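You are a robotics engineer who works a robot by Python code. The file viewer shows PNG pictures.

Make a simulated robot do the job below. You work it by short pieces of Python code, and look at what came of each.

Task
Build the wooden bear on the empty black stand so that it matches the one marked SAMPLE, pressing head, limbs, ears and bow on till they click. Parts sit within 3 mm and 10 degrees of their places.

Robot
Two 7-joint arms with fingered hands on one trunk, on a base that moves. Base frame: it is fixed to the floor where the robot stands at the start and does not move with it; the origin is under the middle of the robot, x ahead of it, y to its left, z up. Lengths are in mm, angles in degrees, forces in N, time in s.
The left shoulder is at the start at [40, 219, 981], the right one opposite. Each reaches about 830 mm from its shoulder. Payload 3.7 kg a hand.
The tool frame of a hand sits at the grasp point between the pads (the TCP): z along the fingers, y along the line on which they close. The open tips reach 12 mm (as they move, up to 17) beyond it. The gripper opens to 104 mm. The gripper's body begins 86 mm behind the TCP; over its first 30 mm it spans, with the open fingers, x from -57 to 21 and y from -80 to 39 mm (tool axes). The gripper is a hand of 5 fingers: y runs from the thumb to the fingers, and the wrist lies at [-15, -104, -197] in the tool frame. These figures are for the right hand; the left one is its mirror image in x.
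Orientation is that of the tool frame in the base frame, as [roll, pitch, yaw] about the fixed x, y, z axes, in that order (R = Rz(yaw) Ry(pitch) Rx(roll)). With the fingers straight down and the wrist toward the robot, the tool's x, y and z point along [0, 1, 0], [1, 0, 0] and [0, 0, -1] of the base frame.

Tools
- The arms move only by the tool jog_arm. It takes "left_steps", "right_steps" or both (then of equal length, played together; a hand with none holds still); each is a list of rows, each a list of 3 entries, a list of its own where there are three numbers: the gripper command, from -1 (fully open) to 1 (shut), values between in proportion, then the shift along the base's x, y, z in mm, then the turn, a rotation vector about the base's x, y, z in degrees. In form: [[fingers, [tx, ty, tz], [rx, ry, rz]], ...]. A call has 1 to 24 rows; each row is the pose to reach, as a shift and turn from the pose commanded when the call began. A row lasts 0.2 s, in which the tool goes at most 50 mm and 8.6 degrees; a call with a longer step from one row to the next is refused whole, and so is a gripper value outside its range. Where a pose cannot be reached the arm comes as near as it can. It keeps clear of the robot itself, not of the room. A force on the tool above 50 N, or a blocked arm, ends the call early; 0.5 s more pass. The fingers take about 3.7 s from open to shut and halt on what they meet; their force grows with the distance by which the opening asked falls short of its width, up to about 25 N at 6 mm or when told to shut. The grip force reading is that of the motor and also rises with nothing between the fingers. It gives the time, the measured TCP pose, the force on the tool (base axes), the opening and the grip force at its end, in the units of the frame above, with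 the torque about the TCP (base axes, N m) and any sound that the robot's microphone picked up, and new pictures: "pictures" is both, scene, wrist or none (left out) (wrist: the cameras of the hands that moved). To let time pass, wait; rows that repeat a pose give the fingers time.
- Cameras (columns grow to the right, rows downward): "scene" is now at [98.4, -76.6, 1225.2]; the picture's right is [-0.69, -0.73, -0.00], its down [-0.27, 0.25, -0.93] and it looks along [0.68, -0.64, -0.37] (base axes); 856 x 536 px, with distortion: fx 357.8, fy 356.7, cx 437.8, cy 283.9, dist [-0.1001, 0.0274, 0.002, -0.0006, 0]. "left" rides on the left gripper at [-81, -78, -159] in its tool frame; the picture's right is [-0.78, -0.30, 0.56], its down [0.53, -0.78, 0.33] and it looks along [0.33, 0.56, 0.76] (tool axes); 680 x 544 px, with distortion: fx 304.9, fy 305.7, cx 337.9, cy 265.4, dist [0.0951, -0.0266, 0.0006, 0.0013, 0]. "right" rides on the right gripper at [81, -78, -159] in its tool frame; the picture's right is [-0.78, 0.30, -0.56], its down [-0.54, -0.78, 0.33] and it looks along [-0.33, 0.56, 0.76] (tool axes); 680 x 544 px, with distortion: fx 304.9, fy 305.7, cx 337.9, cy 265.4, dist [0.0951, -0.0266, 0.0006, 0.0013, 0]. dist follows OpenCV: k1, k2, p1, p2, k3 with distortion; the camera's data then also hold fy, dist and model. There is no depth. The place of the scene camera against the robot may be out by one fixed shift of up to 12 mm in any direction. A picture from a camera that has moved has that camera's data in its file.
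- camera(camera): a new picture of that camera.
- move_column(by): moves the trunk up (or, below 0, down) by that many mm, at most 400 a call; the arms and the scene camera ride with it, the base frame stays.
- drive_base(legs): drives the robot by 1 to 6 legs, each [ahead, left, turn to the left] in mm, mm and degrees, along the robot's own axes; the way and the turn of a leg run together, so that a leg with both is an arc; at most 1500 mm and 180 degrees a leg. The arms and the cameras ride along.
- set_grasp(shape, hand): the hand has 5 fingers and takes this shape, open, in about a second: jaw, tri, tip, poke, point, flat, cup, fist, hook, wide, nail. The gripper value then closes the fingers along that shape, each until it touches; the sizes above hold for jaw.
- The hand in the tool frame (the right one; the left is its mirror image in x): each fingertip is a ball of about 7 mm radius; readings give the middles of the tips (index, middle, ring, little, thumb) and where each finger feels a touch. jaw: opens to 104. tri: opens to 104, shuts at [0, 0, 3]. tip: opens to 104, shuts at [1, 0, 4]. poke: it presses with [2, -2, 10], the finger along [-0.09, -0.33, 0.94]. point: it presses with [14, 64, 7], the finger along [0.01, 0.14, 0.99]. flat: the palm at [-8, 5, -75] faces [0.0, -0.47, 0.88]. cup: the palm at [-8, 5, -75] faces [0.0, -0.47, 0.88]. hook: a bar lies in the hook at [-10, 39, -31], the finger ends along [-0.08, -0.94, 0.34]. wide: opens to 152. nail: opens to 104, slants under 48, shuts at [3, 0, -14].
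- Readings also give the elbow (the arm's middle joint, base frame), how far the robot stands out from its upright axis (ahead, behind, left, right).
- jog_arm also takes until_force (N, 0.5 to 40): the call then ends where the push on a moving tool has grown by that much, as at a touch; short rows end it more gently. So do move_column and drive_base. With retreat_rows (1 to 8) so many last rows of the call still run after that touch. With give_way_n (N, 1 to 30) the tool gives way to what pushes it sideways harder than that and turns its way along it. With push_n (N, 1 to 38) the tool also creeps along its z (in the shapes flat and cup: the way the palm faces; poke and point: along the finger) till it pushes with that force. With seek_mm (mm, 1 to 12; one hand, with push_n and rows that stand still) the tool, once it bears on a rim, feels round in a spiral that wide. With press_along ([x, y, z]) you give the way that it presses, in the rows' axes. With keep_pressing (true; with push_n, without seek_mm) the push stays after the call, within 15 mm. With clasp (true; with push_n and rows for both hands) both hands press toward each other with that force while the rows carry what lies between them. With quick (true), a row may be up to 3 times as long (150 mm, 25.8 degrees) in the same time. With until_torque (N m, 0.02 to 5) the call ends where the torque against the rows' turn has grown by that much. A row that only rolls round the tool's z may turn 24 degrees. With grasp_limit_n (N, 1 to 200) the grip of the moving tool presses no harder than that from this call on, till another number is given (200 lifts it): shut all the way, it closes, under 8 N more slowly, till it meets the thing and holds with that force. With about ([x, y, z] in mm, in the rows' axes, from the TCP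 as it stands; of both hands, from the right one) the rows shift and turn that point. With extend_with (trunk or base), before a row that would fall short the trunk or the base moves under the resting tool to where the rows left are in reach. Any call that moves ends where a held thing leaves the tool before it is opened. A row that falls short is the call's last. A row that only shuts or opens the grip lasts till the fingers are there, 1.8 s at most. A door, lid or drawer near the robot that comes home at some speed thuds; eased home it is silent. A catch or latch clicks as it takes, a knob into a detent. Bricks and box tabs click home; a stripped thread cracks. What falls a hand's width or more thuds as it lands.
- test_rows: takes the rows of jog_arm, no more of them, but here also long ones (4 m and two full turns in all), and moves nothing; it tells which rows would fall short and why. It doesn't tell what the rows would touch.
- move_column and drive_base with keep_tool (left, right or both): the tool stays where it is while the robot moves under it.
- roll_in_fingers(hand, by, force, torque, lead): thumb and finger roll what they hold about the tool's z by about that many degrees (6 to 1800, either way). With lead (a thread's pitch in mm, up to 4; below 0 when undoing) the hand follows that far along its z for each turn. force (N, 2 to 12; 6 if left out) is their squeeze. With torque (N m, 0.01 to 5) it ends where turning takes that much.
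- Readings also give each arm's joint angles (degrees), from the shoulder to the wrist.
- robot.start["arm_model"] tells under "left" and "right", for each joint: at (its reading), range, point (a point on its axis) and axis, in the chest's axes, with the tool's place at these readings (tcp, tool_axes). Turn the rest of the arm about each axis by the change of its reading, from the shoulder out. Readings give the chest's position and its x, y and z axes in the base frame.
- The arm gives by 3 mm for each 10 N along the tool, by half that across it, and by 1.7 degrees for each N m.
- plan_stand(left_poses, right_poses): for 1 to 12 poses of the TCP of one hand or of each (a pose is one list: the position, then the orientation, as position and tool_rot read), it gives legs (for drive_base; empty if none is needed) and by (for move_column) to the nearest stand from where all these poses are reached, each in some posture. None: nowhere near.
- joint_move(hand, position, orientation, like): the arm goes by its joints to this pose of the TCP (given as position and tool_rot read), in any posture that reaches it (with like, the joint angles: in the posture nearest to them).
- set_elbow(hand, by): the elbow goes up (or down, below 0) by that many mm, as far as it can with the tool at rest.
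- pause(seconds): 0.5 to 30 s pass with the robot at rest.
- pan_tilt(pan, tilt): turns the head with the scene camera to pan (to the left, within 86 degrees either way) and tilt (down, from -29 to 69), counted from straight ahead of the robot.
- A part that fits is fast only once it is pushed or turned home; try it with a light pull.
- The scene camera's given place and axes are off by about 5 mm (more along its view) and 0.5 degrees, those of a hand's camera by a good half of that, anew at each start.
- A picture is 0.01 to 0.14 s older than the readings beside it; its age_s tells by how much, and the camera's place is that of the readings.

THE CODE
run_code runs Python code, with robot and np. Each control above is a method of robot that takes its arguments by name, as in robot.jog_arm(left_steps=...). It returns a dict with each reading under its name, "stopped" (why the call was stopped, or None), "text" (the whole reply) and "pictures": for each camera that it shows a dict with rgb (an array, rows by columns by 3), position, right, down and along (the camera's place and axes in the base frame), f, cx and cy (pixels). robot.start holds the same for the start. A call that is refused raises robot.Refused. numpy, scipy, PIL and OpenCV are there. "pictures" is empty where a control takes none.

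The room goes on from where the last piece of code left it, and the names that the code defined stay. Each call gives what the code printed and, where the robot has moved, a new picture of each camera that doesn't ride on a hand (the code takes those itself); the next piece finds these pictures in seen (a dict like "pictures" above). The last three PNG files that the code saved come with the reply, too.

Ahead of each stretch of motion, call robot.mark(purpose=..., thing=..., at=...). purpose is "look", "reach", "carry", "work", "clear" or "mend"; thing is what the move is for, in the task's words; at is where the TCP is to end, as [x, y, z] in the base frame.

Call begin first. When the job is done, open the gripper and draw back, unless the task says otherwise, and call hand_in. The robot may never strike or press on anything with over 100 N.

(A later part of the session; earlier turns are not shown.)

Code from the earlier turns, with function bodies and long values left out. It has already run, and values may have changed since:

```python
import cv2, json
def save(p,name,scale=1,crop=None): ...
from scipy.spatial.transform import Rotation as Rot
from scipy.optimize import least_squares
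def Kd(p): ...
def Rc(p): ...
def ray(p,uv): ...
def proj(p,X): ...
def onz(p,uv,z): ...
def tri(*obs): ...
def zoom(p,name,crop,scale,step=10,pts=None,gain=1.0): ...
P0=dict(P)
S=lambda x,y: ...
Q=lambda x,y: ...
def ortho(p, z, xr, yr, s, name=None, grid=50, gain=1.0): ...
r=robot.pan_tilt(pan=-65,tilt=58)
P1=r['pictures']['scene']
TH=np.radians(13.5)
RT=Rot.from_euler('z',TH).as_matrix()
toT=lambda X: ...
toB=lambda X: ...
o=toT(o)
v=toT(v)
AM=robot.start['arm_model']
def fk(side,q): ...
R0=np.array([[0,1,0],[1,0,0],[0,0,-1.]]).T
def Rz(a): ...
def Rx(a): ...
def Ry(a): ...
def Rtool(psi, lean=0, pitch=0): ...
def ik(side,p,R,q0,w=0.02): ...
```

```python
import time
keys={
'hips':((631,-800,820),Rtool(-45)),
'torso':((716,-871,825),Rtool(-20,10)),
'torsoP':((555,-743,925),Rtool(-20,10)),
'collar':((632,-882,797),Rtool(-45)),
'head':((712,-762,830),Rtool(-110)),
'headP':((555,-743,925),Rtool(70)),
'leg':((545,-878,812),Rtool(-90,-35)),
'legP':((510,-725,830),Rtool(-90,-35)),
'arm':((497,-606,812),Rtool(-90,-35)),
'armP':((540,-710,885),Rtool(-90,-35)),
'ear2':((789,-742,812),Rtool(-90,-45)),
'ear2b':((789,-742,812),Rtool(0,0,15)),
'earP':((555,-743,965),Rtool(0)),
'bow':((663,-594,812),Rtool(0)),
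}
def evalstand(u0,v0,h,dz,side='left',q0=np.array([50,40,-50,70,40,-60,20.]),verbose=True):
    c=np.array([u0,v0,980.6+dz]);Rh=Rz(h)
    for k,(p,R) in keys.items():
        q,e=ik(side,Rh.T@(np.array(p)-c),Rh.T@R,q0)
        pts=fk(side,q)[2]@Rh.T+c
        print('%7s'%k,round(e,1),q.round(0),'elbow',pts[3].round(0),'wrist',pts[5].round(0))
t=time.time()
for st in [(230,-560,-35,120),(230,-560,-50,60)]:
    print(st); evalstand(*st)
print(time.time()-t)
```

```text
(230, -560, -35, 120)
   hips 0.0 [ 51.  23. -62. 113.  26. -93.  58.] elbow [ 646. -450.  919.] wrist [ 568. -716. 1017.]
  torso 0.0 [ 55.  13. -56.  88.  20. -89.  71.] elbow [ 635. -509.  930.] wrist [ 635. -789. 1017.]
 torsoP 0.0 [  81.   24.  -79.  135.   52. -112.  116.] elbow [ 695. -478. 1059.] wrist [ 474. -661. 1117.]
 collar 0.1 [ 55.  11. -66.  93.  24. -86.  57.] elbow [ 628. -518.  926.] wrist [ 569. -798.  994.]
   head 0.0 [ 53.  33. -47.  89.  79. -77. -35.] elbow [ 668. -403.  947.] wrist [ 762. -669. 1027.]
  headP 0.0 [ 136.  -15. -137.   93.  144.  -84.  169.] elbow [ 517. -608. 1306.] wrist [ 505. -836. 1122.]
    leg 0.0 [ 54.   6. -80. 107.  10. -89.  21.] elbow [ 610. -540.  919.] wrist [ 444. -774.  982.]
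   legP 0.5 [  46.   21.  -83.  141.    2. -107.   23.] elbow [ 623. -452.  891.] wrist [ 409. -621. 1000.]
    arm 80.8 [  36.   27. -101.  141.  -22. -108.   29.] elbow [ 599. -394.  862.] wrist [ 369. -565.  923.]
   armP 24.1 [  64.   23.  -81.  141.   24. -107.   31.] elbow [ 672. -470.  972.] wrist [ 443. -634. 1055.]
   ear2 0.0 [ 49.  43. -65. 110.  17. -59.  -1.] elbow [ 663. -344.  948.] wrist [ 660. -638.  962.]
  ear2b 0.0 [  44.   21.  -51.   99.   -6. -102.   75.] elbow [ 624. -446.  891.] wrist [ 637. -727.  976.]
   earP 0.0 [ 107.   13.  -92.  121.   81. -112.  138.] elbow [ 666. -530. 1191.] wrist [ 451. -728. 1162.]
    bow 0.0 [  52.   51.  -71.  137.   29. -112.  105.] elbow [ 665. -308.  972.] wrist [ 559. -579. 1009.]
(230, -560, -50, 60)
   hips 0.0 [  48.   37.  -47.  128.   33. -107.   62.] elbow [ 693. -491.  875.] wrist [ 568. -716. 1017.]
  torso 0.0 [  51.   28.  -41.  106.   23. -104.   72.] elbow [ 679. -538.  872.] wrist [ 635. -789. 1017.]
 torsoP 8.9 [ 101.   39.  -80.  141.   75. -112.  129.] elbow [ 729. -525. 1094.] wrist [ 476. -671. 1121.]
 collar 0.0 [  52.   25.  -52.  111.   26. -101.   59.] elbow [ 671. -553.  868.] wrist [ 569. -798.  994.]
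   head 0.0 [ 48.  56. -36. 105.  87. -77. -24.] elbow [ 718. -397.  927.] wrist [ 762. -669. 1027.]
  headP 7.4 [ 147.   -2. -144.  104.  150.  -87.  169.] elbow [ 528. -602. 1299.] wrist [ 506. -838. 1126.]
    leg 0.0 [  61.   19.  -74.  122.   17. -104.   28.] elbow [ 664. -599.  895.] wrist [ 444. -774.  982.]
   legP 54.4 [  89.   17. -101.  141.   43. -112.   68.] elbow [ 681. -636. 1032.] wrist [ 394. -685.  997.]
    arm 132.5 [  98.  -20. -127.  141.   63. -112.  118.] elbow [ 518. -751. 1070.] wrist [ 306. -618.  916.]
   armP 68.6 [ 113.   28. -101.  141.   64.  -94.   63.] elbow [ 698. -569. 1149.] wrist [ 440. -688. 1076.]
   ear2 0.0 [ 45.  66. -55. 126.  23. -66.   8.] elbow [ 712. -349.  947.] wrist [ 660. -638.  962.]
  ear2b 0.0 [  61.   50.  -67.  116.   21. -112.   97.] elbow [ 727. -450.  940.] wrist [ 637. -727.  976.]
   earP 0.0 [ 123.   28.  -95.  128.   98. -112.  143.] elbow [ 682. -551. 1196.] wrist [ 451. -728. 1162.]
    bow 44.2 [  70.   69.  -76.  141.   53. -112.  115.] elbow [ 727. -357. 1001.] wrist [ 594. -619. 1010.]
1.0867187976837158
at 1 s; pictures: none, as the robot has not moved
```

```python
for st in [(170,-560,-20,200),(130,-560,-35,200),(130,-560,-35,120),(90,-560,-50,180)]:
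    print(st); evalstand(*st)
print('right arm')
for st in [(170,-400,0,200),(220,-400,-20,200)]:
    print(st); evalstand(*st,side='right',q0=np.array([50,20,30,70,0,-60,0.]))
```

```text
. -76.  10.] elbow [ 503. -347.  952.] wrist [ 409. -621. 1000.]
    arm 0.0 [ 26.  43. -78. 136.  -6. -67.   8.] elbow [ 457. -215.  961.] wrist [ 396. -502.  982.]
   armP 0.0 [ 48.  24. -78. 126.  13. -79.   9.] elbow [ 533. -336.  987.] wrist [ 439. -606. 1055.]
   ear2 0.0 [ 55.  20. -76.  73.  22. -35. -13.] elbow [ 552. -369. 1012.] wrist [ 660. -638.  962.]
  ear2b 0.0 [ 51.   2. -61.  61.  -7. -74.  76.] elbow [ 517. -459.  987.] wrist [ 637. -727.  976.]
   earP 0.0 [  82.    5.  -86.  106.   49. -112.  112.] elbow [ 582. -466. 1139.] wrist [ 451. -728. 1162.]
    bow 0.0 [ 32.  26. -51. 109.   6. -96.  70.] elbow [ 482. -304.  940.] wrist [ 559. -579. 1009.]
(130, -560, -35, 200)
   hips 0.0 [ 46.  26. -57.  93.  26. -72.  44.] elbow [ 537. -426.  983.] wrist [ 568. -716. 1017.]
  torso 0.0 [ 54.  11. -51.  62.  20. -66.  59.] elbow [ 528. -516. 1004.] wrist [ 635. -789. 1017.]
 torsoP 0.0 [  44.   29.  -52.  123.   22. -104.   77.] elbow [ 539. -408.  984.] wrist [ 474. -661. 1117.]
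 collar 0.0 [ 49.  11. -58.  71.  22. -66.  41.] elbow [ 515. -509.  984.] wrist [ 569. -798.  994.]
   head 0.0 [ 55.  23. -40.  53.  77. -76. -64.] elbow [ 559. -456. 1022.] wrist [ 762. -669. 1027.]
  headP 0.1 [ 113.   -3. -136.   81.  120.  -89.  169.] elbow [ 515. -596. 1291.] wrist [ 505. -836. 1122.]
    leg 0.0 [ 48.  14. -76.  93.   8. -67.  13.] elbow [ 517. -489.  977.] wrist [ 444. -774.  982.]
   legP 0.0 [ 36.  37. -73. 127.   1. -76.  15.] elbow [ 520. -351.  968.] wrist [ 409. -621. 1000.]
    arm 0.0 [ 18.  58. -70. 140. -11. -65.  20.] elbow [ 490. -225. 1008.] wrist [ 396. -502.  982.]
   armP 0.0 [ 42.  42. -68. 133.  13. -78.  12.] elbow [ 545. -337. 1003.] wrist [ 439. -606. 1055.]
   ear2 0.0 [ 50.  39. -68.  81.  20. -35.  -8.] elbow [ 562. -367. 1020.] wrist [ 660. -638.  962.]
  ear2b 0.0 [ 46.  20. -52.  72.  -5. -77.  77.] elbow [ 529. -454.  979.] wrist [ 637. -727.  976.]
   earP 0.0 [  84.   25.  -87.  114.   52. -112.  117.] elbow [ 597. -474. 1150.] wrist [ 451. -728. 1162.]
    bow 0.0 [ 25.  45. -42. 114.  13. -93.  78.] elbow [ 505. -293.  974.] wrist [ 559. -579. 1009.]
(130, -560, -35, 120)
   hips 0.0 [ 54.  27. -57.  99.  33. -81.  45.] elbow [ 561. -433.  939.] wrist [ 568. -716. 1017.]
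  torso 0.0 [ 61.  13. -53.  69.  26. -76.  60.] elbow [ 550. -514.  958.] wrist [ 635. -789. 1017.]
 torsoP 0.0 [  59.   29.  -52.  125.   36. -112.   82.] elbow [ 575. -431.  965.] wrist [ 474. -661. 1117.]
 collar 0.1 [ 60.  15. -63.  79.  31. -74.  46.] elbow [ 549. -508.  952.] wrist [ 569. -798.  994.]
   head 0.0 [ 62.  27. -44.  60.  82. -81. -55.] elbow [ 579. -445.  976.] wrist [ 762. -669. 1027.]
  headP 0.1 [ 117.    3. -124.   82.  117. -102.  169.] elbow [ 527. -565. 1233.] wrist [ 505. -836. 1122.]
    leg 0.0 [ 57.  15. -74. 101.  17. -76.  12.] elbow [ 541. -501.  934.] wrist [ 444. -774.  982.]
   legP 0.0 [ 47.  36. -71. 135.  14. -88.  15.] elbow [ 551. -376.  922.] wrist [ 409. -621. 1000.]
    arm 53.5 [ 46.  59. -82. 141.   8. -69.  23.] elbow [ 547. -264.  975.] wrist [ 432. -533.  955.]
   armP 0.0 [ 55.  41. -64. 138.  27. -89.  13.] elbow [ 573. -361.  963.] wrist [ 439. -606. 1055.]
   ear2 0.0 [ 56.  43. -65.  90.  29. -45. -14.] elbow [ 575. -357.  969.] wrist [ 660. -638.  962.]
  ear2b 0.0 [ 51.  23. -50.  80.   1. -87.  71.] elbow [ 549. -452.  924.] wrist [ 637. -727.  976.]
   earP 0.0 [  98.   25.  -87.  113.   67. -112.  116.] elbow [ 596. -474. 1144.] wrist [ 451. -728. 1162.]
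    bow 0.0 [  37.   49.  -44.  121.   24. -103.   80.] elbow [ 539. -296.  934.] wrist [ 559. -579. 1009.]
(90, -560, -50, 180)
   hips 0.0 [ 38.  46. -46. 102.  31. -72.  47.] elbow [ 550. -424.  987.] wrist [ 568. -716. 1017.]
  torso 0.0 [ 48.  32. -42.  75.  24. -70.  60.] elbow [ 542. -512.  985.] wrist [ 635. -789. 1017.]
 torsoP 0.0 [  34.   47.  -33.  132.   29. -105.   79.] elbow [ 546. -410.  983.] wrist [ 474. -661. 1117.]
 collar 0.0 [ 45.  32. -49.  84.  26. -69.  45.] elbow [ 535. -507.  973.] wrist [ 569. -798.  994.]
   head 0.1 [ 49.  46. -38.  63.  89. -74. -61.] elbow [ 571. -446. 1021.] wrist [ 762. -669. 1027.]
  headP 7.9 [ 120.   17. -144.   92.  119.  -88.  169.] elbow [ 525. -604. 1299.] wrist [ 512. -840. 1124.]
    leg 0.0 [ 45.  34. -67. 105.  10. -70.  16.] elbow [ 538. -495.  973.] wrist [ 444. -774.  982.]
   legP 0.0 [ 29.  57. -63. 136.   3. -75.  24.] elbow [ 545. -360. 1000.] wrist [ 409. -621. 1000.]
    arm 25.2 [  46.   79. -105.  141.  -22.  -61.   52.] elbow [ 555. -291. 1101.] wrist [ 410. -504.  961.]
   armP 0.0 [ 35.  66. -58. 141.  17. -74.  21.] elbow [ 561. -339. 1047.] wrist [ 439. -606. 1055.]
   ear2 0.0 [ 41.  60. -59.  89.  22. -33.  -2.] elbow [ 568. -369. 1038.] wrist [ 660. -638.  962.]
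  ear2b 0.0 [ 38.  40. -41.  82.   2. -79.  78.] elbow [ 542. -449.  973.] wrist [ 637. -727.  976.]
   earP 0.0 [  87.   48.  -87.  123.   57. -112.  118.] elbow [ 602. -477. 1151.] wrist [ 451. -728. 1162.]
    bow 0.0 [ 24.  75. -47. 120.  29. -82.  99.] elbow [ 550. -293. 1077.] wrist [ 559. -579. 1009.]
right arm
(170, -400, 0, 200)
   hips 0.0 [ 18.  -5.  28. 107. -22. -84.  10.] elbow [ 324. -597.  886.] wrist [ 547. -737. 1017.]
  torso 0.0 [ 29.  14.  21.  82.  -4. -76.  -9.] elbow [ 374. -700.  923.] wrist [ 625. -817. 1022.]
 torsoP 0.0 [  14.    2.   16.  135.  -12. -112.   -9.] elbow [ 306. -636.  880.] wrist [ 464. -689. 1122.]
 collar 0.0 [ 20.   3.  36.  97. -13. -78.   5.] elbow [ 333. -648.  890.] wrist [ 548. -819.  994.]
   head 0.0 [  46.   -4.   16.   60.  -53. -106.   87.] elbow [ 450. -602.  975.] wrist [ 734. -659. 1027.]
  headP 0.1 [  15.   42.   15.  106.   80. -108.  -53.] elbow [ 288. -832.  962.] wrist [ 533. -846. 1122.]
    leg 0.0 [ 12. -20.  56. 120. -13. -61.  38.] elbow [ 285. -525.  887.] wrist [ 420. -774.  965.]
   legP 0.0 [-20. -20.  11. 136. -39. -68.  78.] elbow [ 127. -513.  893.] wrist [ 385. -621.  983.]
    arm 0.0 [-29. -20. -16. 130. -64. -73. 102.] elbow [  83. -506.  912.] wrist [ 372. -502.  965.]
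   armP 0.0 [ -9. -20.   7. 139. -44. -81.  73.] elbow [ 184. -511.  883.] wrist [ 415. -606. 1038.]
   ear2 0.0 [ 27. -16.  25.  80. -52. -49.  93.] elbow [ 364. -539.  915.] wrist [ 639. -638.  941.]
  ear2b 0.0 [ 26.   9.  15.  80.  17. -57. -20.] elbow [ 364. -671.  909.] wrist [ 637. -757.  975.]
   earP 0.0 [  12.   29.   21.  133.   38. -112.    7.] elbow [ 287. -780.  920.] wrist [ 451. -758. 1162.]
    bow 0.0 [ 12.   2.  -3. 109.   0. -84.   3.] elbow [ 297. -626.  876.] wrist [ 559. -609. 1009.]
(220, -400, -20, 200)
   hips 0.0 [ 18.  -3.   1. 102. -18. -86.  20.] elbow [ 301. -641.  887.] wrist [ 547. -737. 1017.]
  torso 0.0 [ 36.   1.   6.  75.  -7. -73. -10.] elbow [ 372. -694.  937.] wrist [ 625. -817. 1022.]
 torsoP 0.1 [  21.   17.  -16.  130.    3. -112.   16.] elbow [ 274. -742.  904.] wrist [ 464. -689. 1122.]
 collar 0.0 [ 23.   1.  11.  91. -12. -77.  12.] elbow [ 312. -674.  897.] wrist [ 548. -819.  994.]
   head 0.0 [  50.  -18.    3.   48.  -51. -103.   92.] elbow [ 445. -611. 1002.] wrist [ 734. -659. 1027.]
  headP 0.0 [  33.   27.   -7.  100.   74. -112.  -56.] elbow [ 295. -810.  955.] wrist [ 533. -846. 1122.]
    leg 0.1 [  5. -20.  29. 116. -17. -61.  45.] elbow [ 259. -542.  882.] wrist [ 420. -774.  965.]
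   legP 0.0 [-21. -20.  -5. 133. -40. -65.  72.] elbow [ 139. -485.  896.] wrist [ 385. -621.  983.]
    arm 0.0 [-29. -12. -33. 127. -63. -73. 100.] elbow [  85. -499.  904.] wrist [ 372. -502.  965.]
   armP 0.0 [-11. -20. -12. 135. -46. -79.  71.] elbow [ 187. -500.  886.] wrist [ 415. -606. 1038.]
   ear2 0.1 [ 25. -20.   1.  73. -52. -52. 100.] elbow [ 355. -568.  919.] wrist [ 639. -638.  941.]
  ear2b 0.0 [ 32.  -2.  -2.  72.  16. -55. -21.] elbow [ 362. -669.  924.] wrist [ 637. -757.  975.]
   earP 0.0 [  25.   19.   -2.  128.   33. -112.    4.] elbow [ 285. -766.  920.] wrist [ 451. -758. 1162.]
    bow 0.0 [ 16.  -5. -21. 103.  -0. -82.   2.] elbow [ 293. -620.  884.] wrist [ 559. -609. 1009.]
at 1 s; pictures: none, as the robot has not moved
```

```python
print('green leg',toT(onz(P0['left'],Q(780,622),0)),'blue leg',toT(onz(P0['left'],Q(760,543),0)))
robot.mark(purpose='reach',thing='bear parts',at=[419.5,-73.2,1302])
r=robot.move_column(by=220); print(r['text'])
def ease(n):
    # trapezoid profile
    w=np.minimum(1,np.minimum(np.arange(1,n+1),np.arange(n,0,-1))/2.0); return np.cumsum(w)/w.sum()
a,B,pts=fk('right',[-12,5,0,32,0,0,0]); print(a,Rot.from_matrix(B).as_euler('xyz',degrees=True),pts[3],pts[5])
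def Rof(r,s): return Rot.from_euler('xyz',r[s+'_tool_rot'],degrees=True).as_matrix()
tgt=a+np.array(r['chest position'])
dR=Rot.from_matrix(B@Rof(r,'right').T).as_rotvec(degrees=True); dp=tgt-np.array(r['right_position'])
dl=np.array([415,20,1080])-np.array(r['left_position'])
RS=[[-1,list(dp*s),list(dR*s)] for s in ease(22)]
LS=[[-1,list(dl*s),[0,0,0]] for s in ease(22)]
print(robot.test_rows(left_steps=LS,right_steps=RS)['text'])
```

```text
green leg [355.9 -96.6   0. ] blue leg [ 486.3 -183.4    0. ]
t: 4.6
left_position: [420.9, -73.5, 1301.8]
left_tool_rot: [-179.8, -0.3, 90.0]
left_wrist_force: [-0.1, -0.6, 0.1]
left_wrist_torque: [0.01, -0.01, 0.0]
left_finger_gap: 103.7
left_gripper_force: 0.1
left_shape: jaw
left_fingertips: [[-6.5, 58.0, 3.4], [10.7, 58.8, 3.4], [27.8, 60.1, -0.6], [43.4, 57.3, -19.5], [0.3, -59.0, 2.0]]
left_joint angles: [123.2, 2.3, -71.0, 81.2, 83.1, -107.9, 77.1]
left_elbow: [303.9, 212.6, 1380.5]
right_position: [345.9, -480.2, 1339.4]
right_tool_rot: [-180.0, -0.2, 90.1]
right_wrist_force: [-0.2, 0.2, -0.1]
right_wrist_torque: [0.02, -0.01, 0.0]
right_finger_gap: 103.7
right_gripper_force: 0.2
right_shape: jaw
right_fingertips: [[5.0, 58.2, 2.9], [-11.1, 59.5, 3.6], [-27.9, 59.3, -0.7], [-42.9, 56.5, -19.2], [-0.8, -58.6, 1.7]]
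right_joint angles: [16.7, 117.2, 21.4, 84.7, 115.3, -91.1, 4.9]
right_elbow: [14.0, -498.8, 1353.3]
trunk travel left (down, up): [-438.0, 33.0]
robot x, y, heading: [3.1, -1.6, 0.2]
stands out: [497.0, 317.0, 278.0, 569.0]
chest position: [2.3, -2.5, 1201.0]
chest axes: [[1.0, 0.0, -0.0012], [0.0, 1.0, 0.0026], [0.0012, -0.0026, 1.0]]
head pan, tilt: [-65.1, 58.0]
[ 117.4 -271.9 -812.7] [-163.    5.   91.] [  -6.4 -245.2 -312.1] [  75.2 -268.4 -593.1]
every row is in reach
left fingertips at the last pose, as now bent (base frame): [[471.0, 16.0, 1078.0], [472.0, 33.0, 1077.0], [473.0, 50.0, 1081.0], [470.0, 65.0, 1100.0], [354.0, 22.0, 1079.0]]
right fingertips at the last pose, as now bent (base frame): [[173.0, -267.0, 371.0], [174.0, -284.0, 372.0], [176.0, -300.0, 377.0], [179.0, -313.0, 397.0], [62.0, -271.0, 407.0]]
at 5 s; pictures: scene
```

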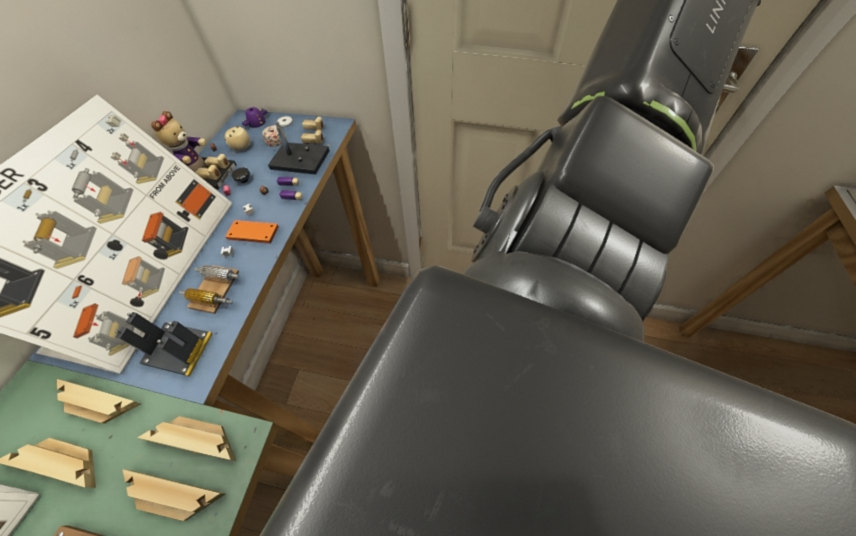

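```python
P2=seen['scene']
robot.mark(purpose='reach',thing='bear parts',at=[415,20,1080])
r=robot.jog_arm(left_steps=LS,right_steps=RS); print(r['text'])
```

```text
t: 10.6
left_position: [414.5, 22.6, 1081.0]
left_tool_rot: [-179.9, -0.2, 90.0]
left_wrist_force: [-0.1, -0.7, 0.2]
left_wrist_torque: [0.0, -0.03, -0.04]
left_finger_gap: 103.7
left_gripper_force: 0.1
left_shape: jaw
left_fingertips: [[-6.5, 58.0, 3.4], [10.7, 58.8, 3.4], [27.8, 60.1, -0.6], [43.4, 57.3, -19.5], [0.3, -59.0, 2.0]]
left_joint angles: [110.1, 23.9, -93.7, 121.4, 71.3, -89.2, 98.1]
left_elbow: [321.4, 329.6, 1302.2]
right_position: [118.0, -271.9, 390.3]
right_tool_rot: [-163.1, 5.1, 91.0]
right_wrist_force: [-0.3, 0.4, -0.4]
right_wrist_torque: [0.01, 0.0, 0.01]
right_finger_gap: 103.8
right_gripper_force: 0.0
right_shape: jaw
right_fingertips: [[5.0, 58.2, 2.9], [-11.1, 59.5, 3.6], [-27.9, 59.3, -0.7], [-42.9, 56.5, -19.2], [-0.8, -58.6, 1.7]]
right_joint angles: [-13.7, 4.8, 0.6, 35.6, -2.8, -1.6, 2.4]
right_elbow: [-16.7, -245.6, 887.0]
left joints allow a turn about the tool's z of: [240.0, -120.0]
right joints allow a turn about the tool's z of: [0.0, 0.0]
trunk travel left (down, up): [-438.0, 33.0]
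robot x, y, heading: [3.1, -1.6, 0.2]
stands out: [490.0, 317.0, 388.0, 327.0]
chest position: [1.5, -1.0, 1201.3]
chest axes: [[1.0, 0.0, -0.0006], [0.0, 1.0, 0.0004], [0.0006, -0.0004, 1.0]]
head pan, tilt: [-65.1, 58.0]
at 11 s; pictures: scene
```

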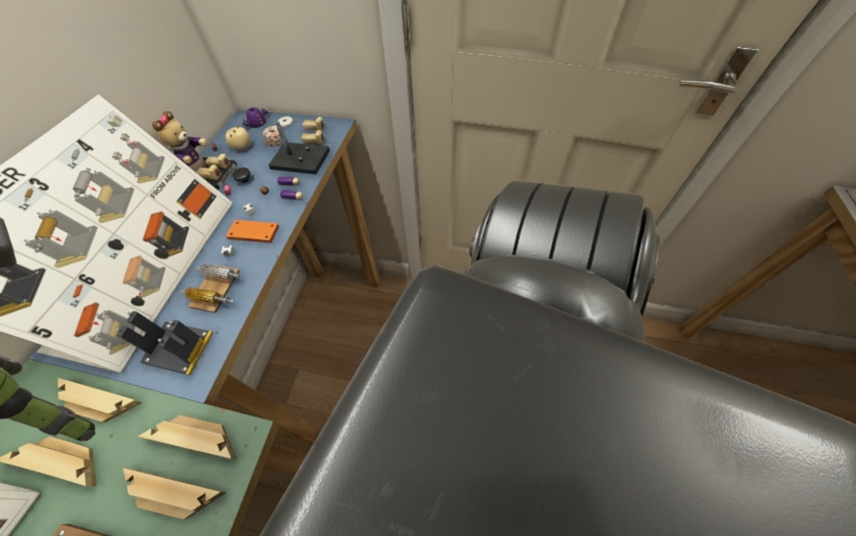

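```python
robot.mark(purpose='reach',thing='bear parts',at=list(toB([585,-708,1081])))
r=robot.drive_base(legs=[[93,-233,0],[255,-215,-13.7]]); print(r['text'])
r=robot.pan_tilt(pan=0,tilt=50)
P3=r['pictures']['scene']
L0=robot.camera(camera='left')['pictures']['left']
print(toT(r['robot x, y, heading']*np.array([1,1,0])),toT(r['left_position']),toT(r['right_position']),toT(r['left_elbow']))
save(L0,'l.png',1.7)
```

```text
t: 14.7
left_position: [727.7, -563.6, 1081.6]
left_tool_rot: [-179.9, -0.1, 75.5]
left_wrist_force: [-0.5, -0.3, -0.6]
left_wrist_torque: [-0.02, 0.03, 0.01]
left_finger_gap: 103.7
left_gripper_force: 0.1
left_shape: jaw
left_fingertips: [[-6.5, 58.0, 3.4], [10.7, 58.8, 3.4], [27.8, 60.1, -0.6], [43.4, 57.3, -19.5], [0.3, -59.0, 2.0]]
left_joint angles: [110.1, 24.0, -93.7, 121.3, 71.3, -89.2, 98.0]
left_elbow: [710.4, -238.0, 1301.5]
right_position: [365.2, -773.8, 390.5]
right_tool_rot: [-163.1, 4.9, 76.4]
right_wrist_force: [1.0, 0.1, 0.5]
right_wrist_torque: [0.0, -0.03, -0.02]
right_finger_gap: 103.8
right_gripper_force: 0.1
right_shape: jaw
right_fingertips: [[5.0, 58.2, 2.9], [-11.1, 59.5, 3.6], [-27.9, 59.3, -0.7], [-42.9, 56.5, -19.2], [-0.8, -58.6, 1.7]]
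right_joint angles: [-13.9, 4.9, 0.5, 35.8, -2.7, -1.7, 2.5]
right_elbow: [240.9, -716.0, 888.6]
trunk travel left (down, up): [-438.0, 34.0]
robot x, y, heading: [318.8, -478.2, -14.4]
stands out: [491.0, 317.0, 387.0, 328.0]
chest position: [319.8, -480.6, 1200.4]
chest axes: [[0.9682, -0.2503, -0.0012], [0.2503, 0.9682, 0.0009], [0.001, -0.0012, 1.0]]
head pan, tilt: [-65.1, 58.0]
[ 198.4 -539.4    0. ] [ 575.7 -715.7 1082.3] [ 174.3 -837.3  390.7] [ 635.2 -397.3 1301.5]
at 16 s; pictures: scene, l.png
```

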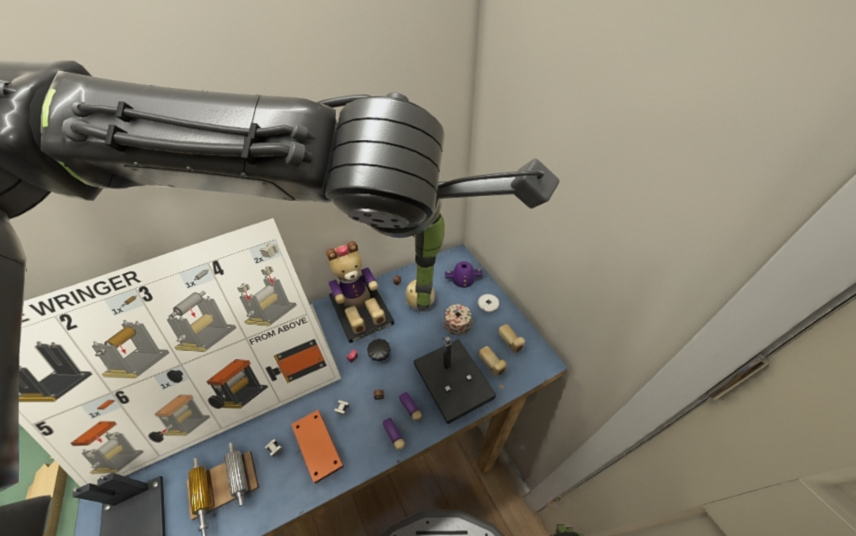

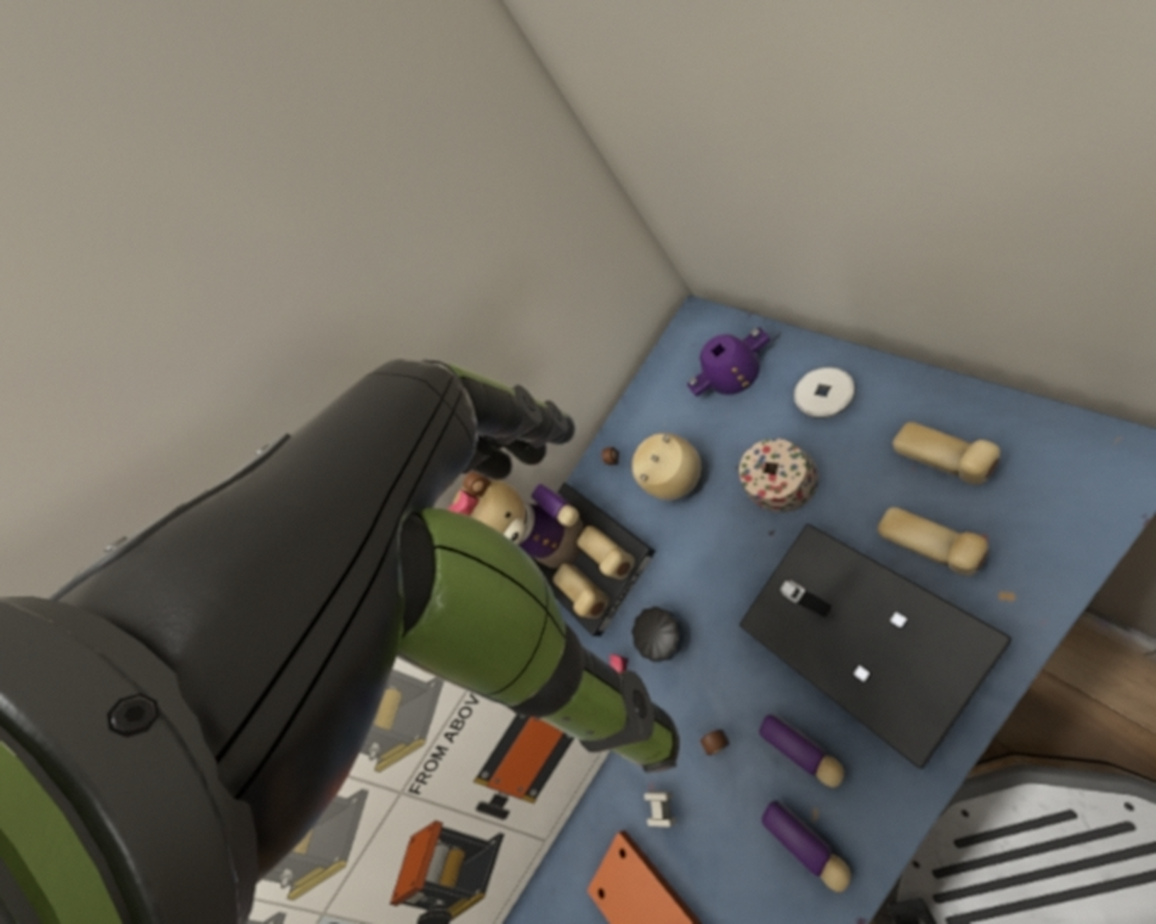

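```python
def avgpic(cam,n=6):
    ps=[robot.camera(camera=cam)['pictures'][cam] for _ in range(n)]
    p=dict(ps[-1]); p['rgb']=np.mean([q['rgb'].astype(float) for q in ps],0).round().astype(np.uint8); return p
def camT(p):
    q=dict(p)
    for k in ('position','right','down','along'): q[k]=toT(p[k])
    return q
L0=camT(avgpic('left')); S3=camT(avgpic('scene'))
L0['tcp']=toT(r['left_position']); L0['R']=RT.T@Rof(r,'left')
print(L0['position'],S3['position'])
zoom(L0,'a.png',(345,165,525,315),7)
zoom(L0,'b.png',(425,235,605,465),5)
zoom(S3,'c.png',(320,230,580,460),5)
```

```text
[ 467.6 -750.3 1241.2] [ 293.3 -592.3 1395.3]
at 16 s; pictures: a.png, b.png, c.png
```

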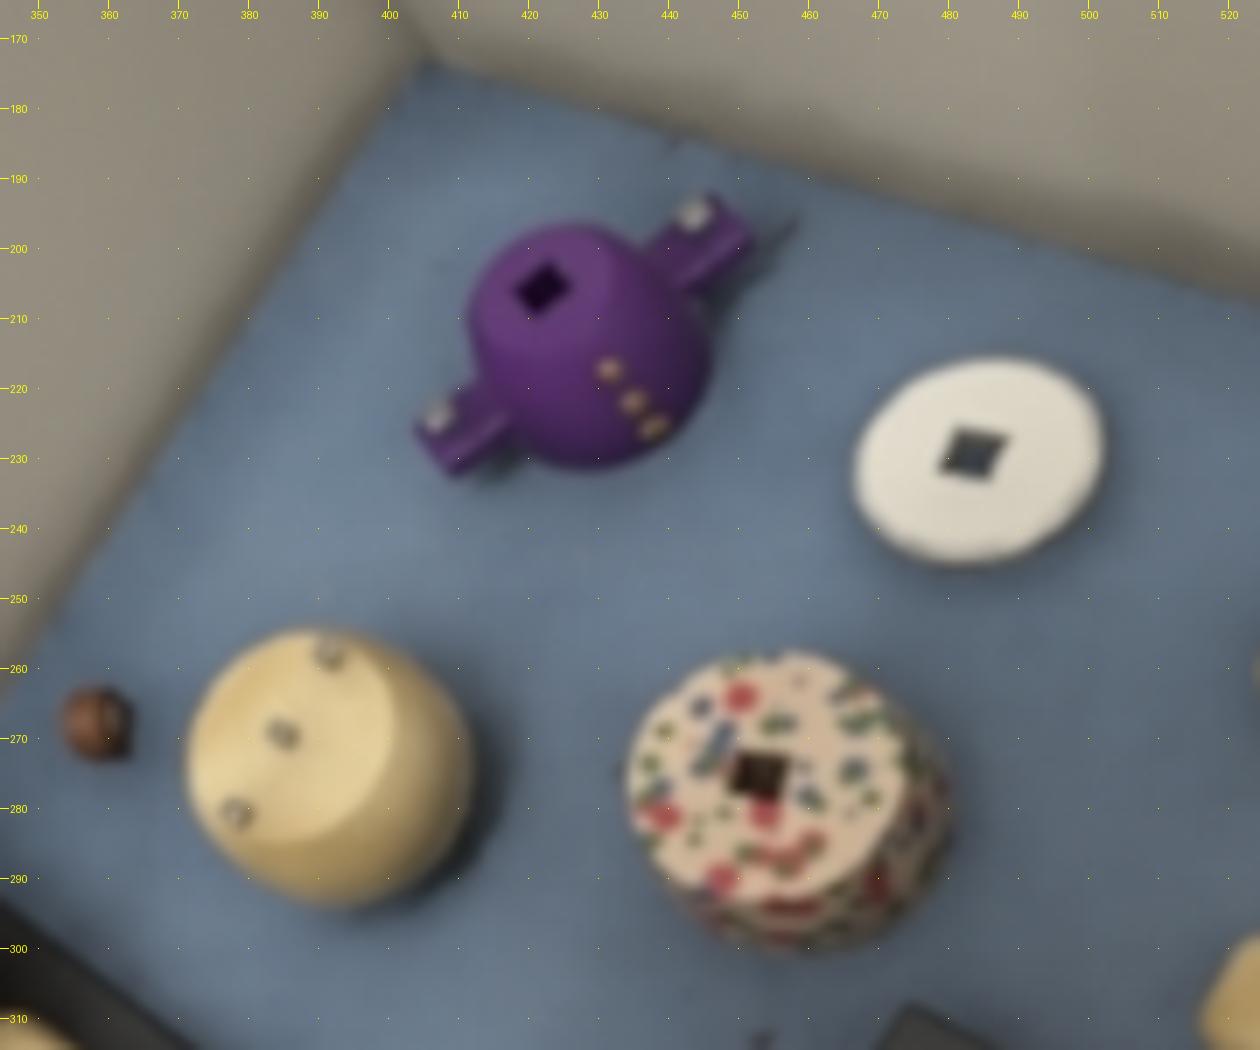

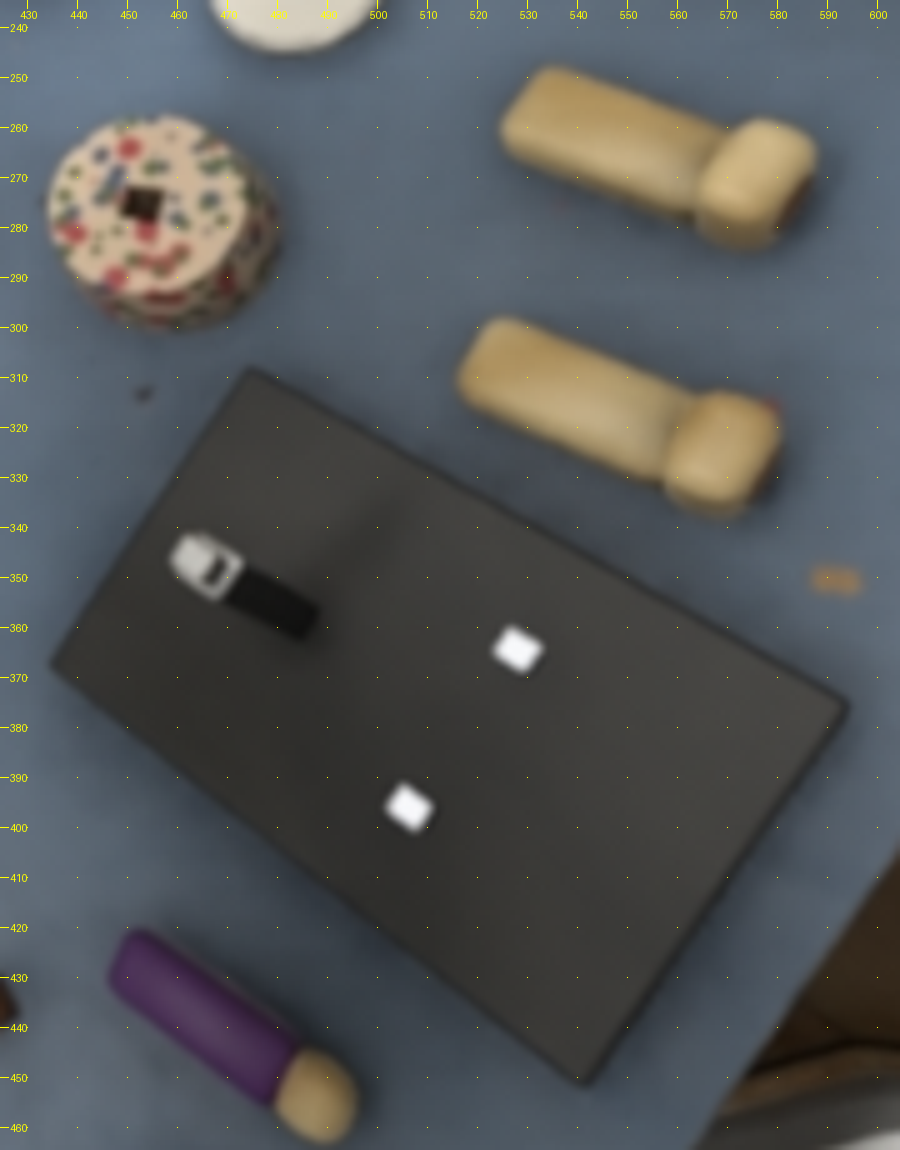

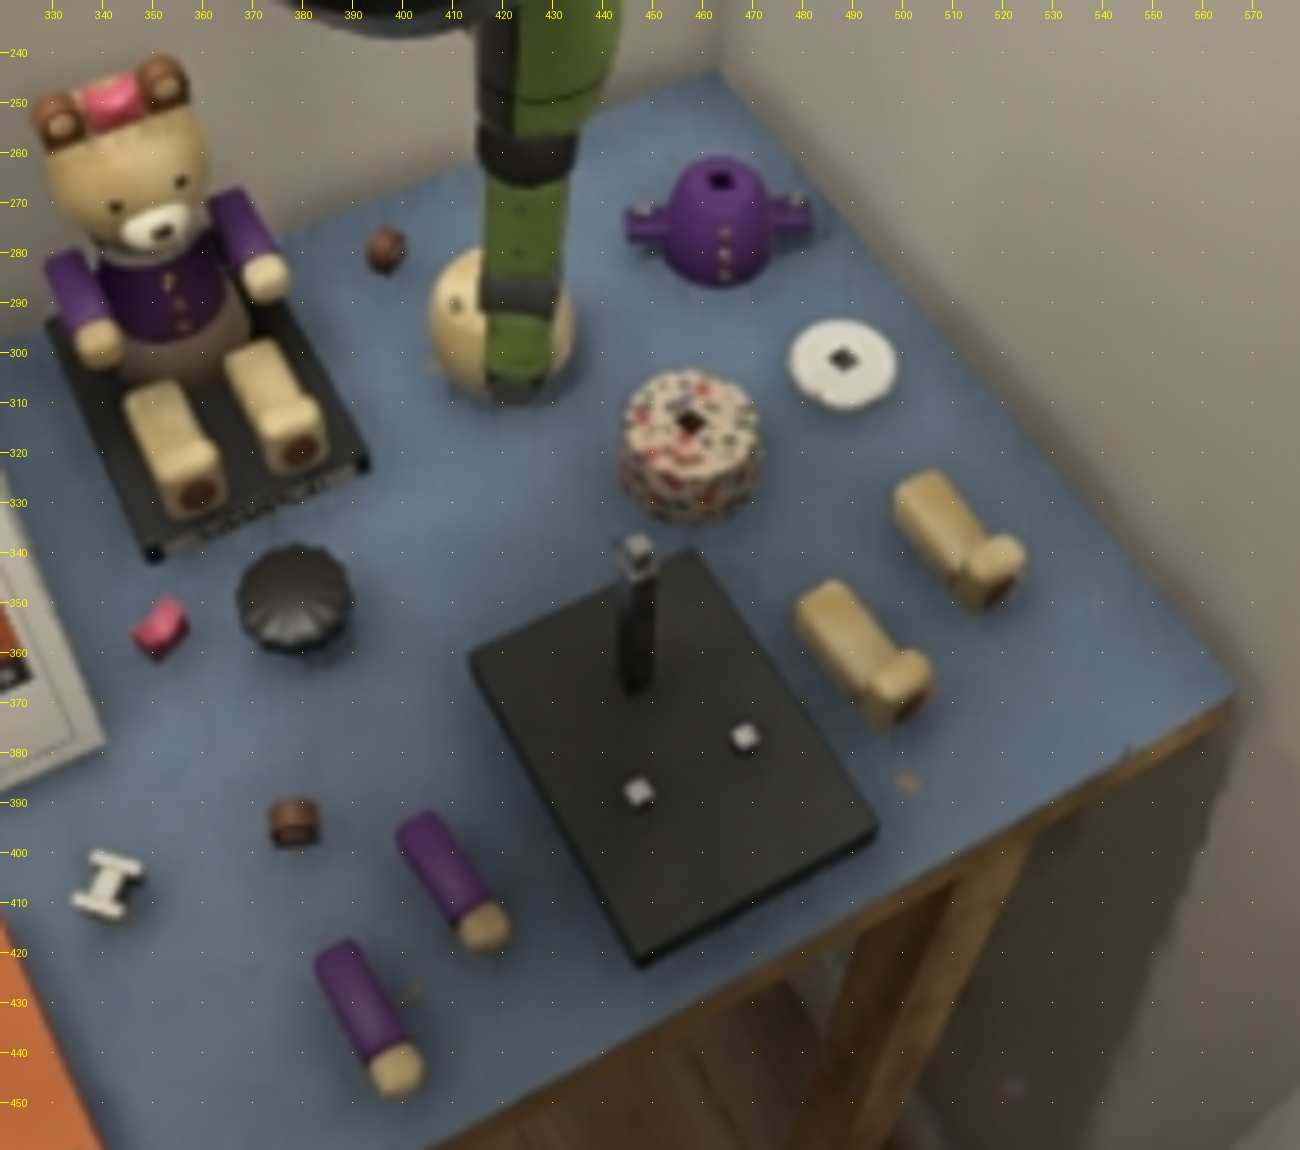

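```python
VIEWS={'L0':L0,'S3':S3}
OBS={
'pegL':{'L0':(506.3,396.0),'S3':(447.3,387.9)},
'pegR':{'L0':(528.1,364.4),'S3':(468.5,376.8)},
'post':{'L0':(463.5,345.5),'S3':(447.2,338.5)},
'hips':{'L0':(452.9,275.4),'S3':(457.4,314.0)},
'collar':{'L0':(483.6,229.3),'S3':(488.2,301.3)},
'torso':{'L0':(421.9,205.7),'S3':(463.7,265.6)},
'tpL':{'L0':(407,224),'S3':(448.3,271.5)},
'tpR':{'L0':(443.5,195.2),'S3':(478.6,269.5)},
'sBL':{'L0':(434.3,367.3),'S3':(413,360.5)},
'sBR':{'L0':(474.3,307.8),'S3':(457.5,339)},
'sFR':{'L0':(594.6,375.3),'S3':(495,394)},
'sFL':{'L0':(541.5,452.5),'S3':(447.5,421)},
'spot':{'L0':(591.8,350.5),'S3':(501.2,386.2)},
'corner':{'L0':(406,173),'S3':(462.5,243.5)},
'ear2':{'L0':(358.3,268),'S3':(396.5,279.5)},
'hpL':{'L0':(378.3,280.5),'S3':(410.8,290)},
}
for k,o in OBS.items(): print(k,*tri(*[(VIEWS[n],uv) for n,uv in o.items()]))
ortho(L0,800,(420,840),(-950,-560),2.8,'a.png',20,1.2)
ortho(S3,800,(420,840),(-950,-560),2.8,'b.png',20,1.2)
zoom(L0,'c.png',(255,265,445,455),6,gain=1.2)
```

```text
pegL [ 511.9 -721.7  820. ] [4.9, 4.9]
pegR [ 512.4 -764.3  818.9] [4.6, 4.6]
post [ 553.2 -743.3  904.6] [4.2, 4.2]
hips [ 633.7 -812.3  825.6] [4.3, 4.3]
collar [ 646.2 -895.2  799.4] [4.2, 4.2]
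torso [ 726.3 -881.   842.5] [4.3, 4.3]
tpL [ 736.1 -849.   832.2] [5.2, 5.2]
tpR [ 722.5 -918.   814.2] [4.5, 4.5]
sBL [ 591.7 -695.2  810.6] [5.0, 5.0]
sBR [ 593.5 -790.   807.7] [4.3, 4.3]
sFR [ 465.7 -790.5  809.9] [4.0, 4.0]
sFL [ 464.3 -695.8  812.2] [5.0, 5.0]
spot [ 478.4 -814.3  791.5] [4.5, 4.5]
corner [ 823.  -939.2  799.5] [3.3, 3.3]
ear2 [ 781.7 -748.4  814.9] [4.9, 4.9]
hpL [ 706.9 -749.8  858.4] [4.3, 4.3]
at 16 s; pictures: a.png, b.png, c.png
```

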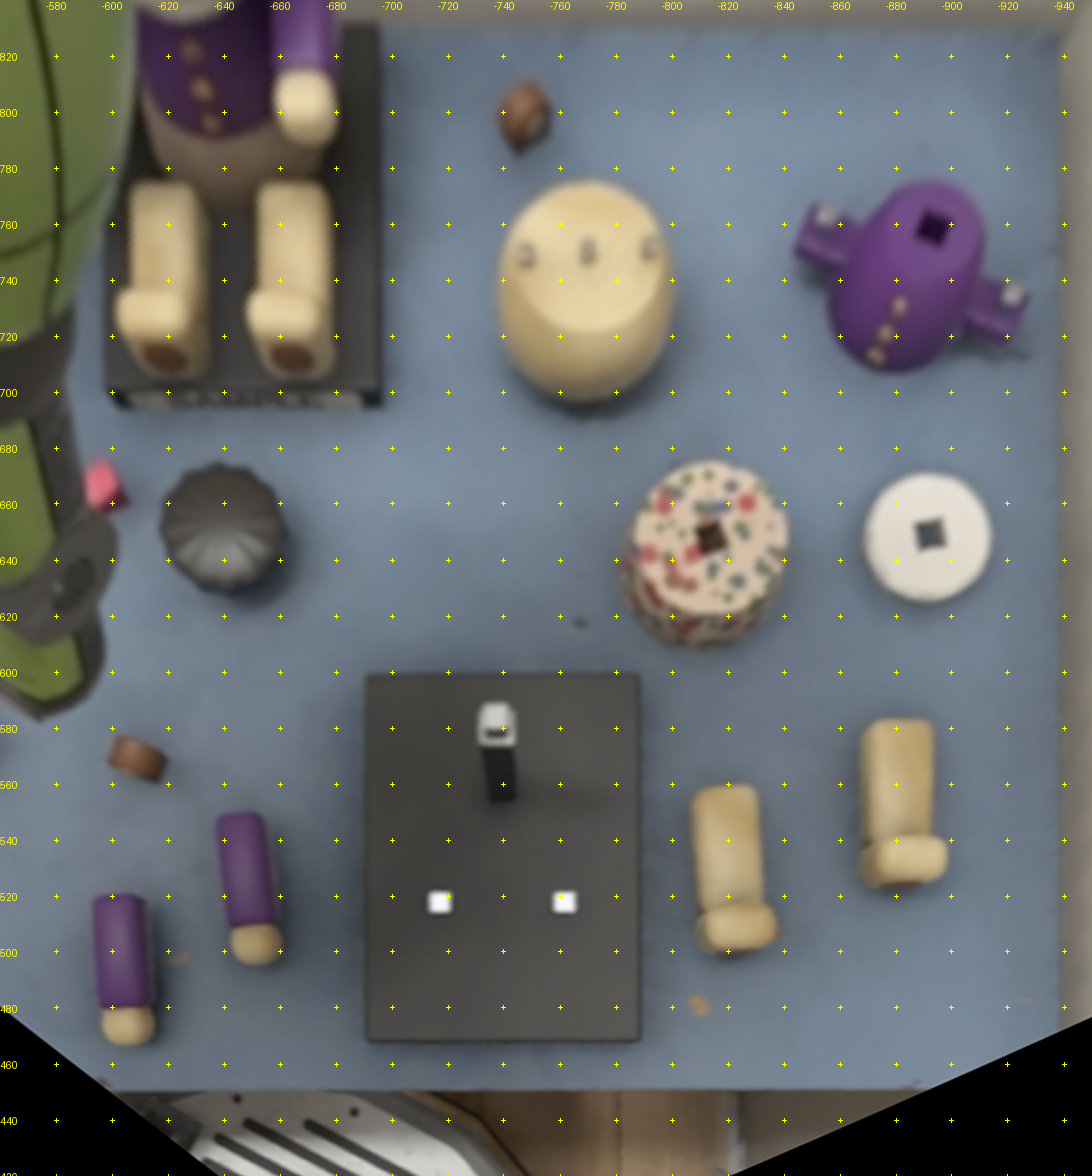

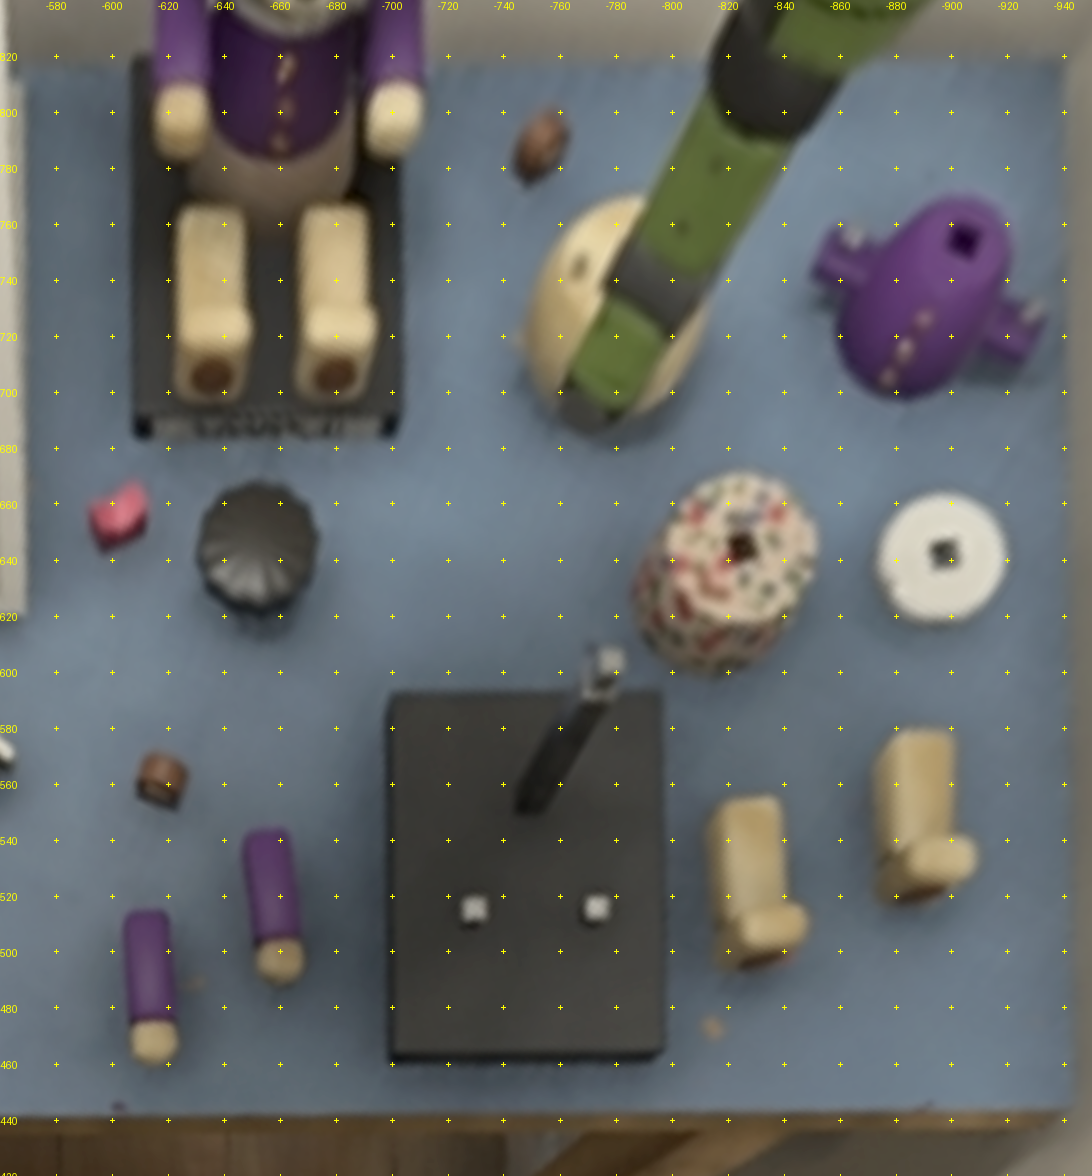

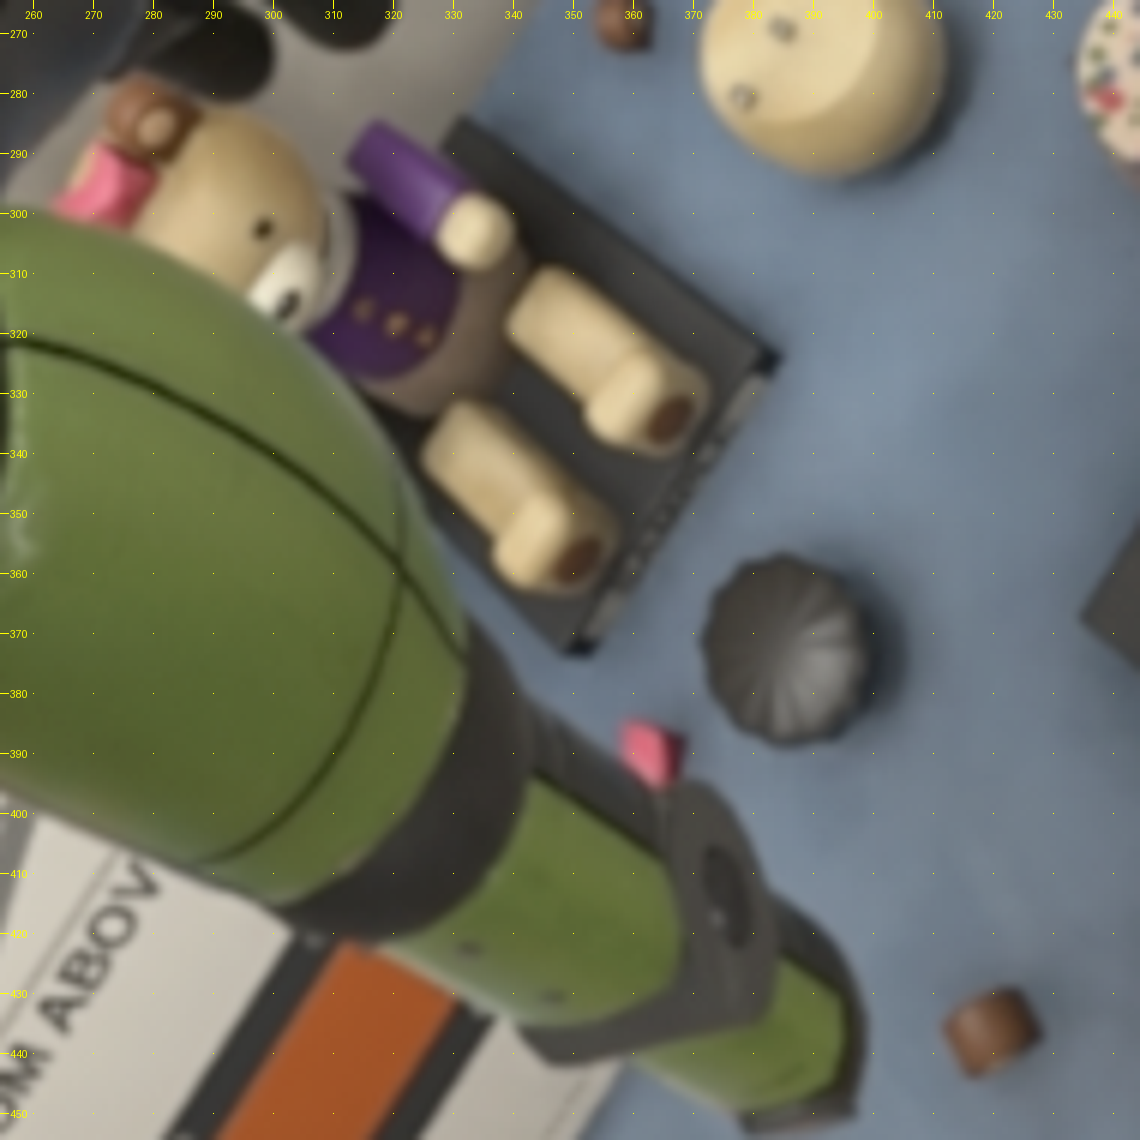

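```python
def camTool(p,tcp,R):
    q=dict(p); q['position']=R.T@(np.array(p['position'])-tcp)
    for k in ('right','down','along'): q[k]=R.T@np.array(p[k])
    return q
def sideview(p,tcp,R,name,x0=0,s=3):
    q=camTool(p,np.array(tcp),R)
    M=np.array([[0,0,-1],[0,1,0],[1,0,0.]])
    for k in ('position','right','down','along'): q[k]=M@q[k]
    return ortho(q,x0,(-30,270),(-200,90),s,name,20,1.5)
sideview(P0['scene'],robot.start['right_position'],Rof(robot.start,'right'),'a.png',0)
robot.mark(purpose='reach',thing='hips',at=list(toB([636,-809,812])))
r=robot.set_grasp(shape='tri',hand='left')
print(r['left_fingertips'],toT(r['left_position']),r['left_tool_rot'],r['chest position'])
p=camT(avgpic('left')); print(p['position'])
g=lambda a: cv2.cvtColor(a,cv2.COLOR_RGB2GRAY).astype('f')
print('real shift px',cv2.phaseCorrelate(g(L0['rgb'])[180:500,420:660],g(p['rgb'])[180:500,420:660]))
save(p,'l.png',1.5)
```

```text
[[-8.3, 57.0, 2.6], [8.3, 59.4, 4.1], [24.6, -7.5, -50.5], [36.4, -9.0, -56.4], [0.3, -59.0, 2.0]] [ 575.7 -715.7 1082.3] [180.0, -0.1, 75.5] [318.7, -480.5, 1200.4]
[ 467.5 -750.3 1241.2]
real shift px ((0.016095879969910243, -0.03558731929001624), 0.968410950700442)
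at 17 s; pictures: scene, a.png, l.png
```

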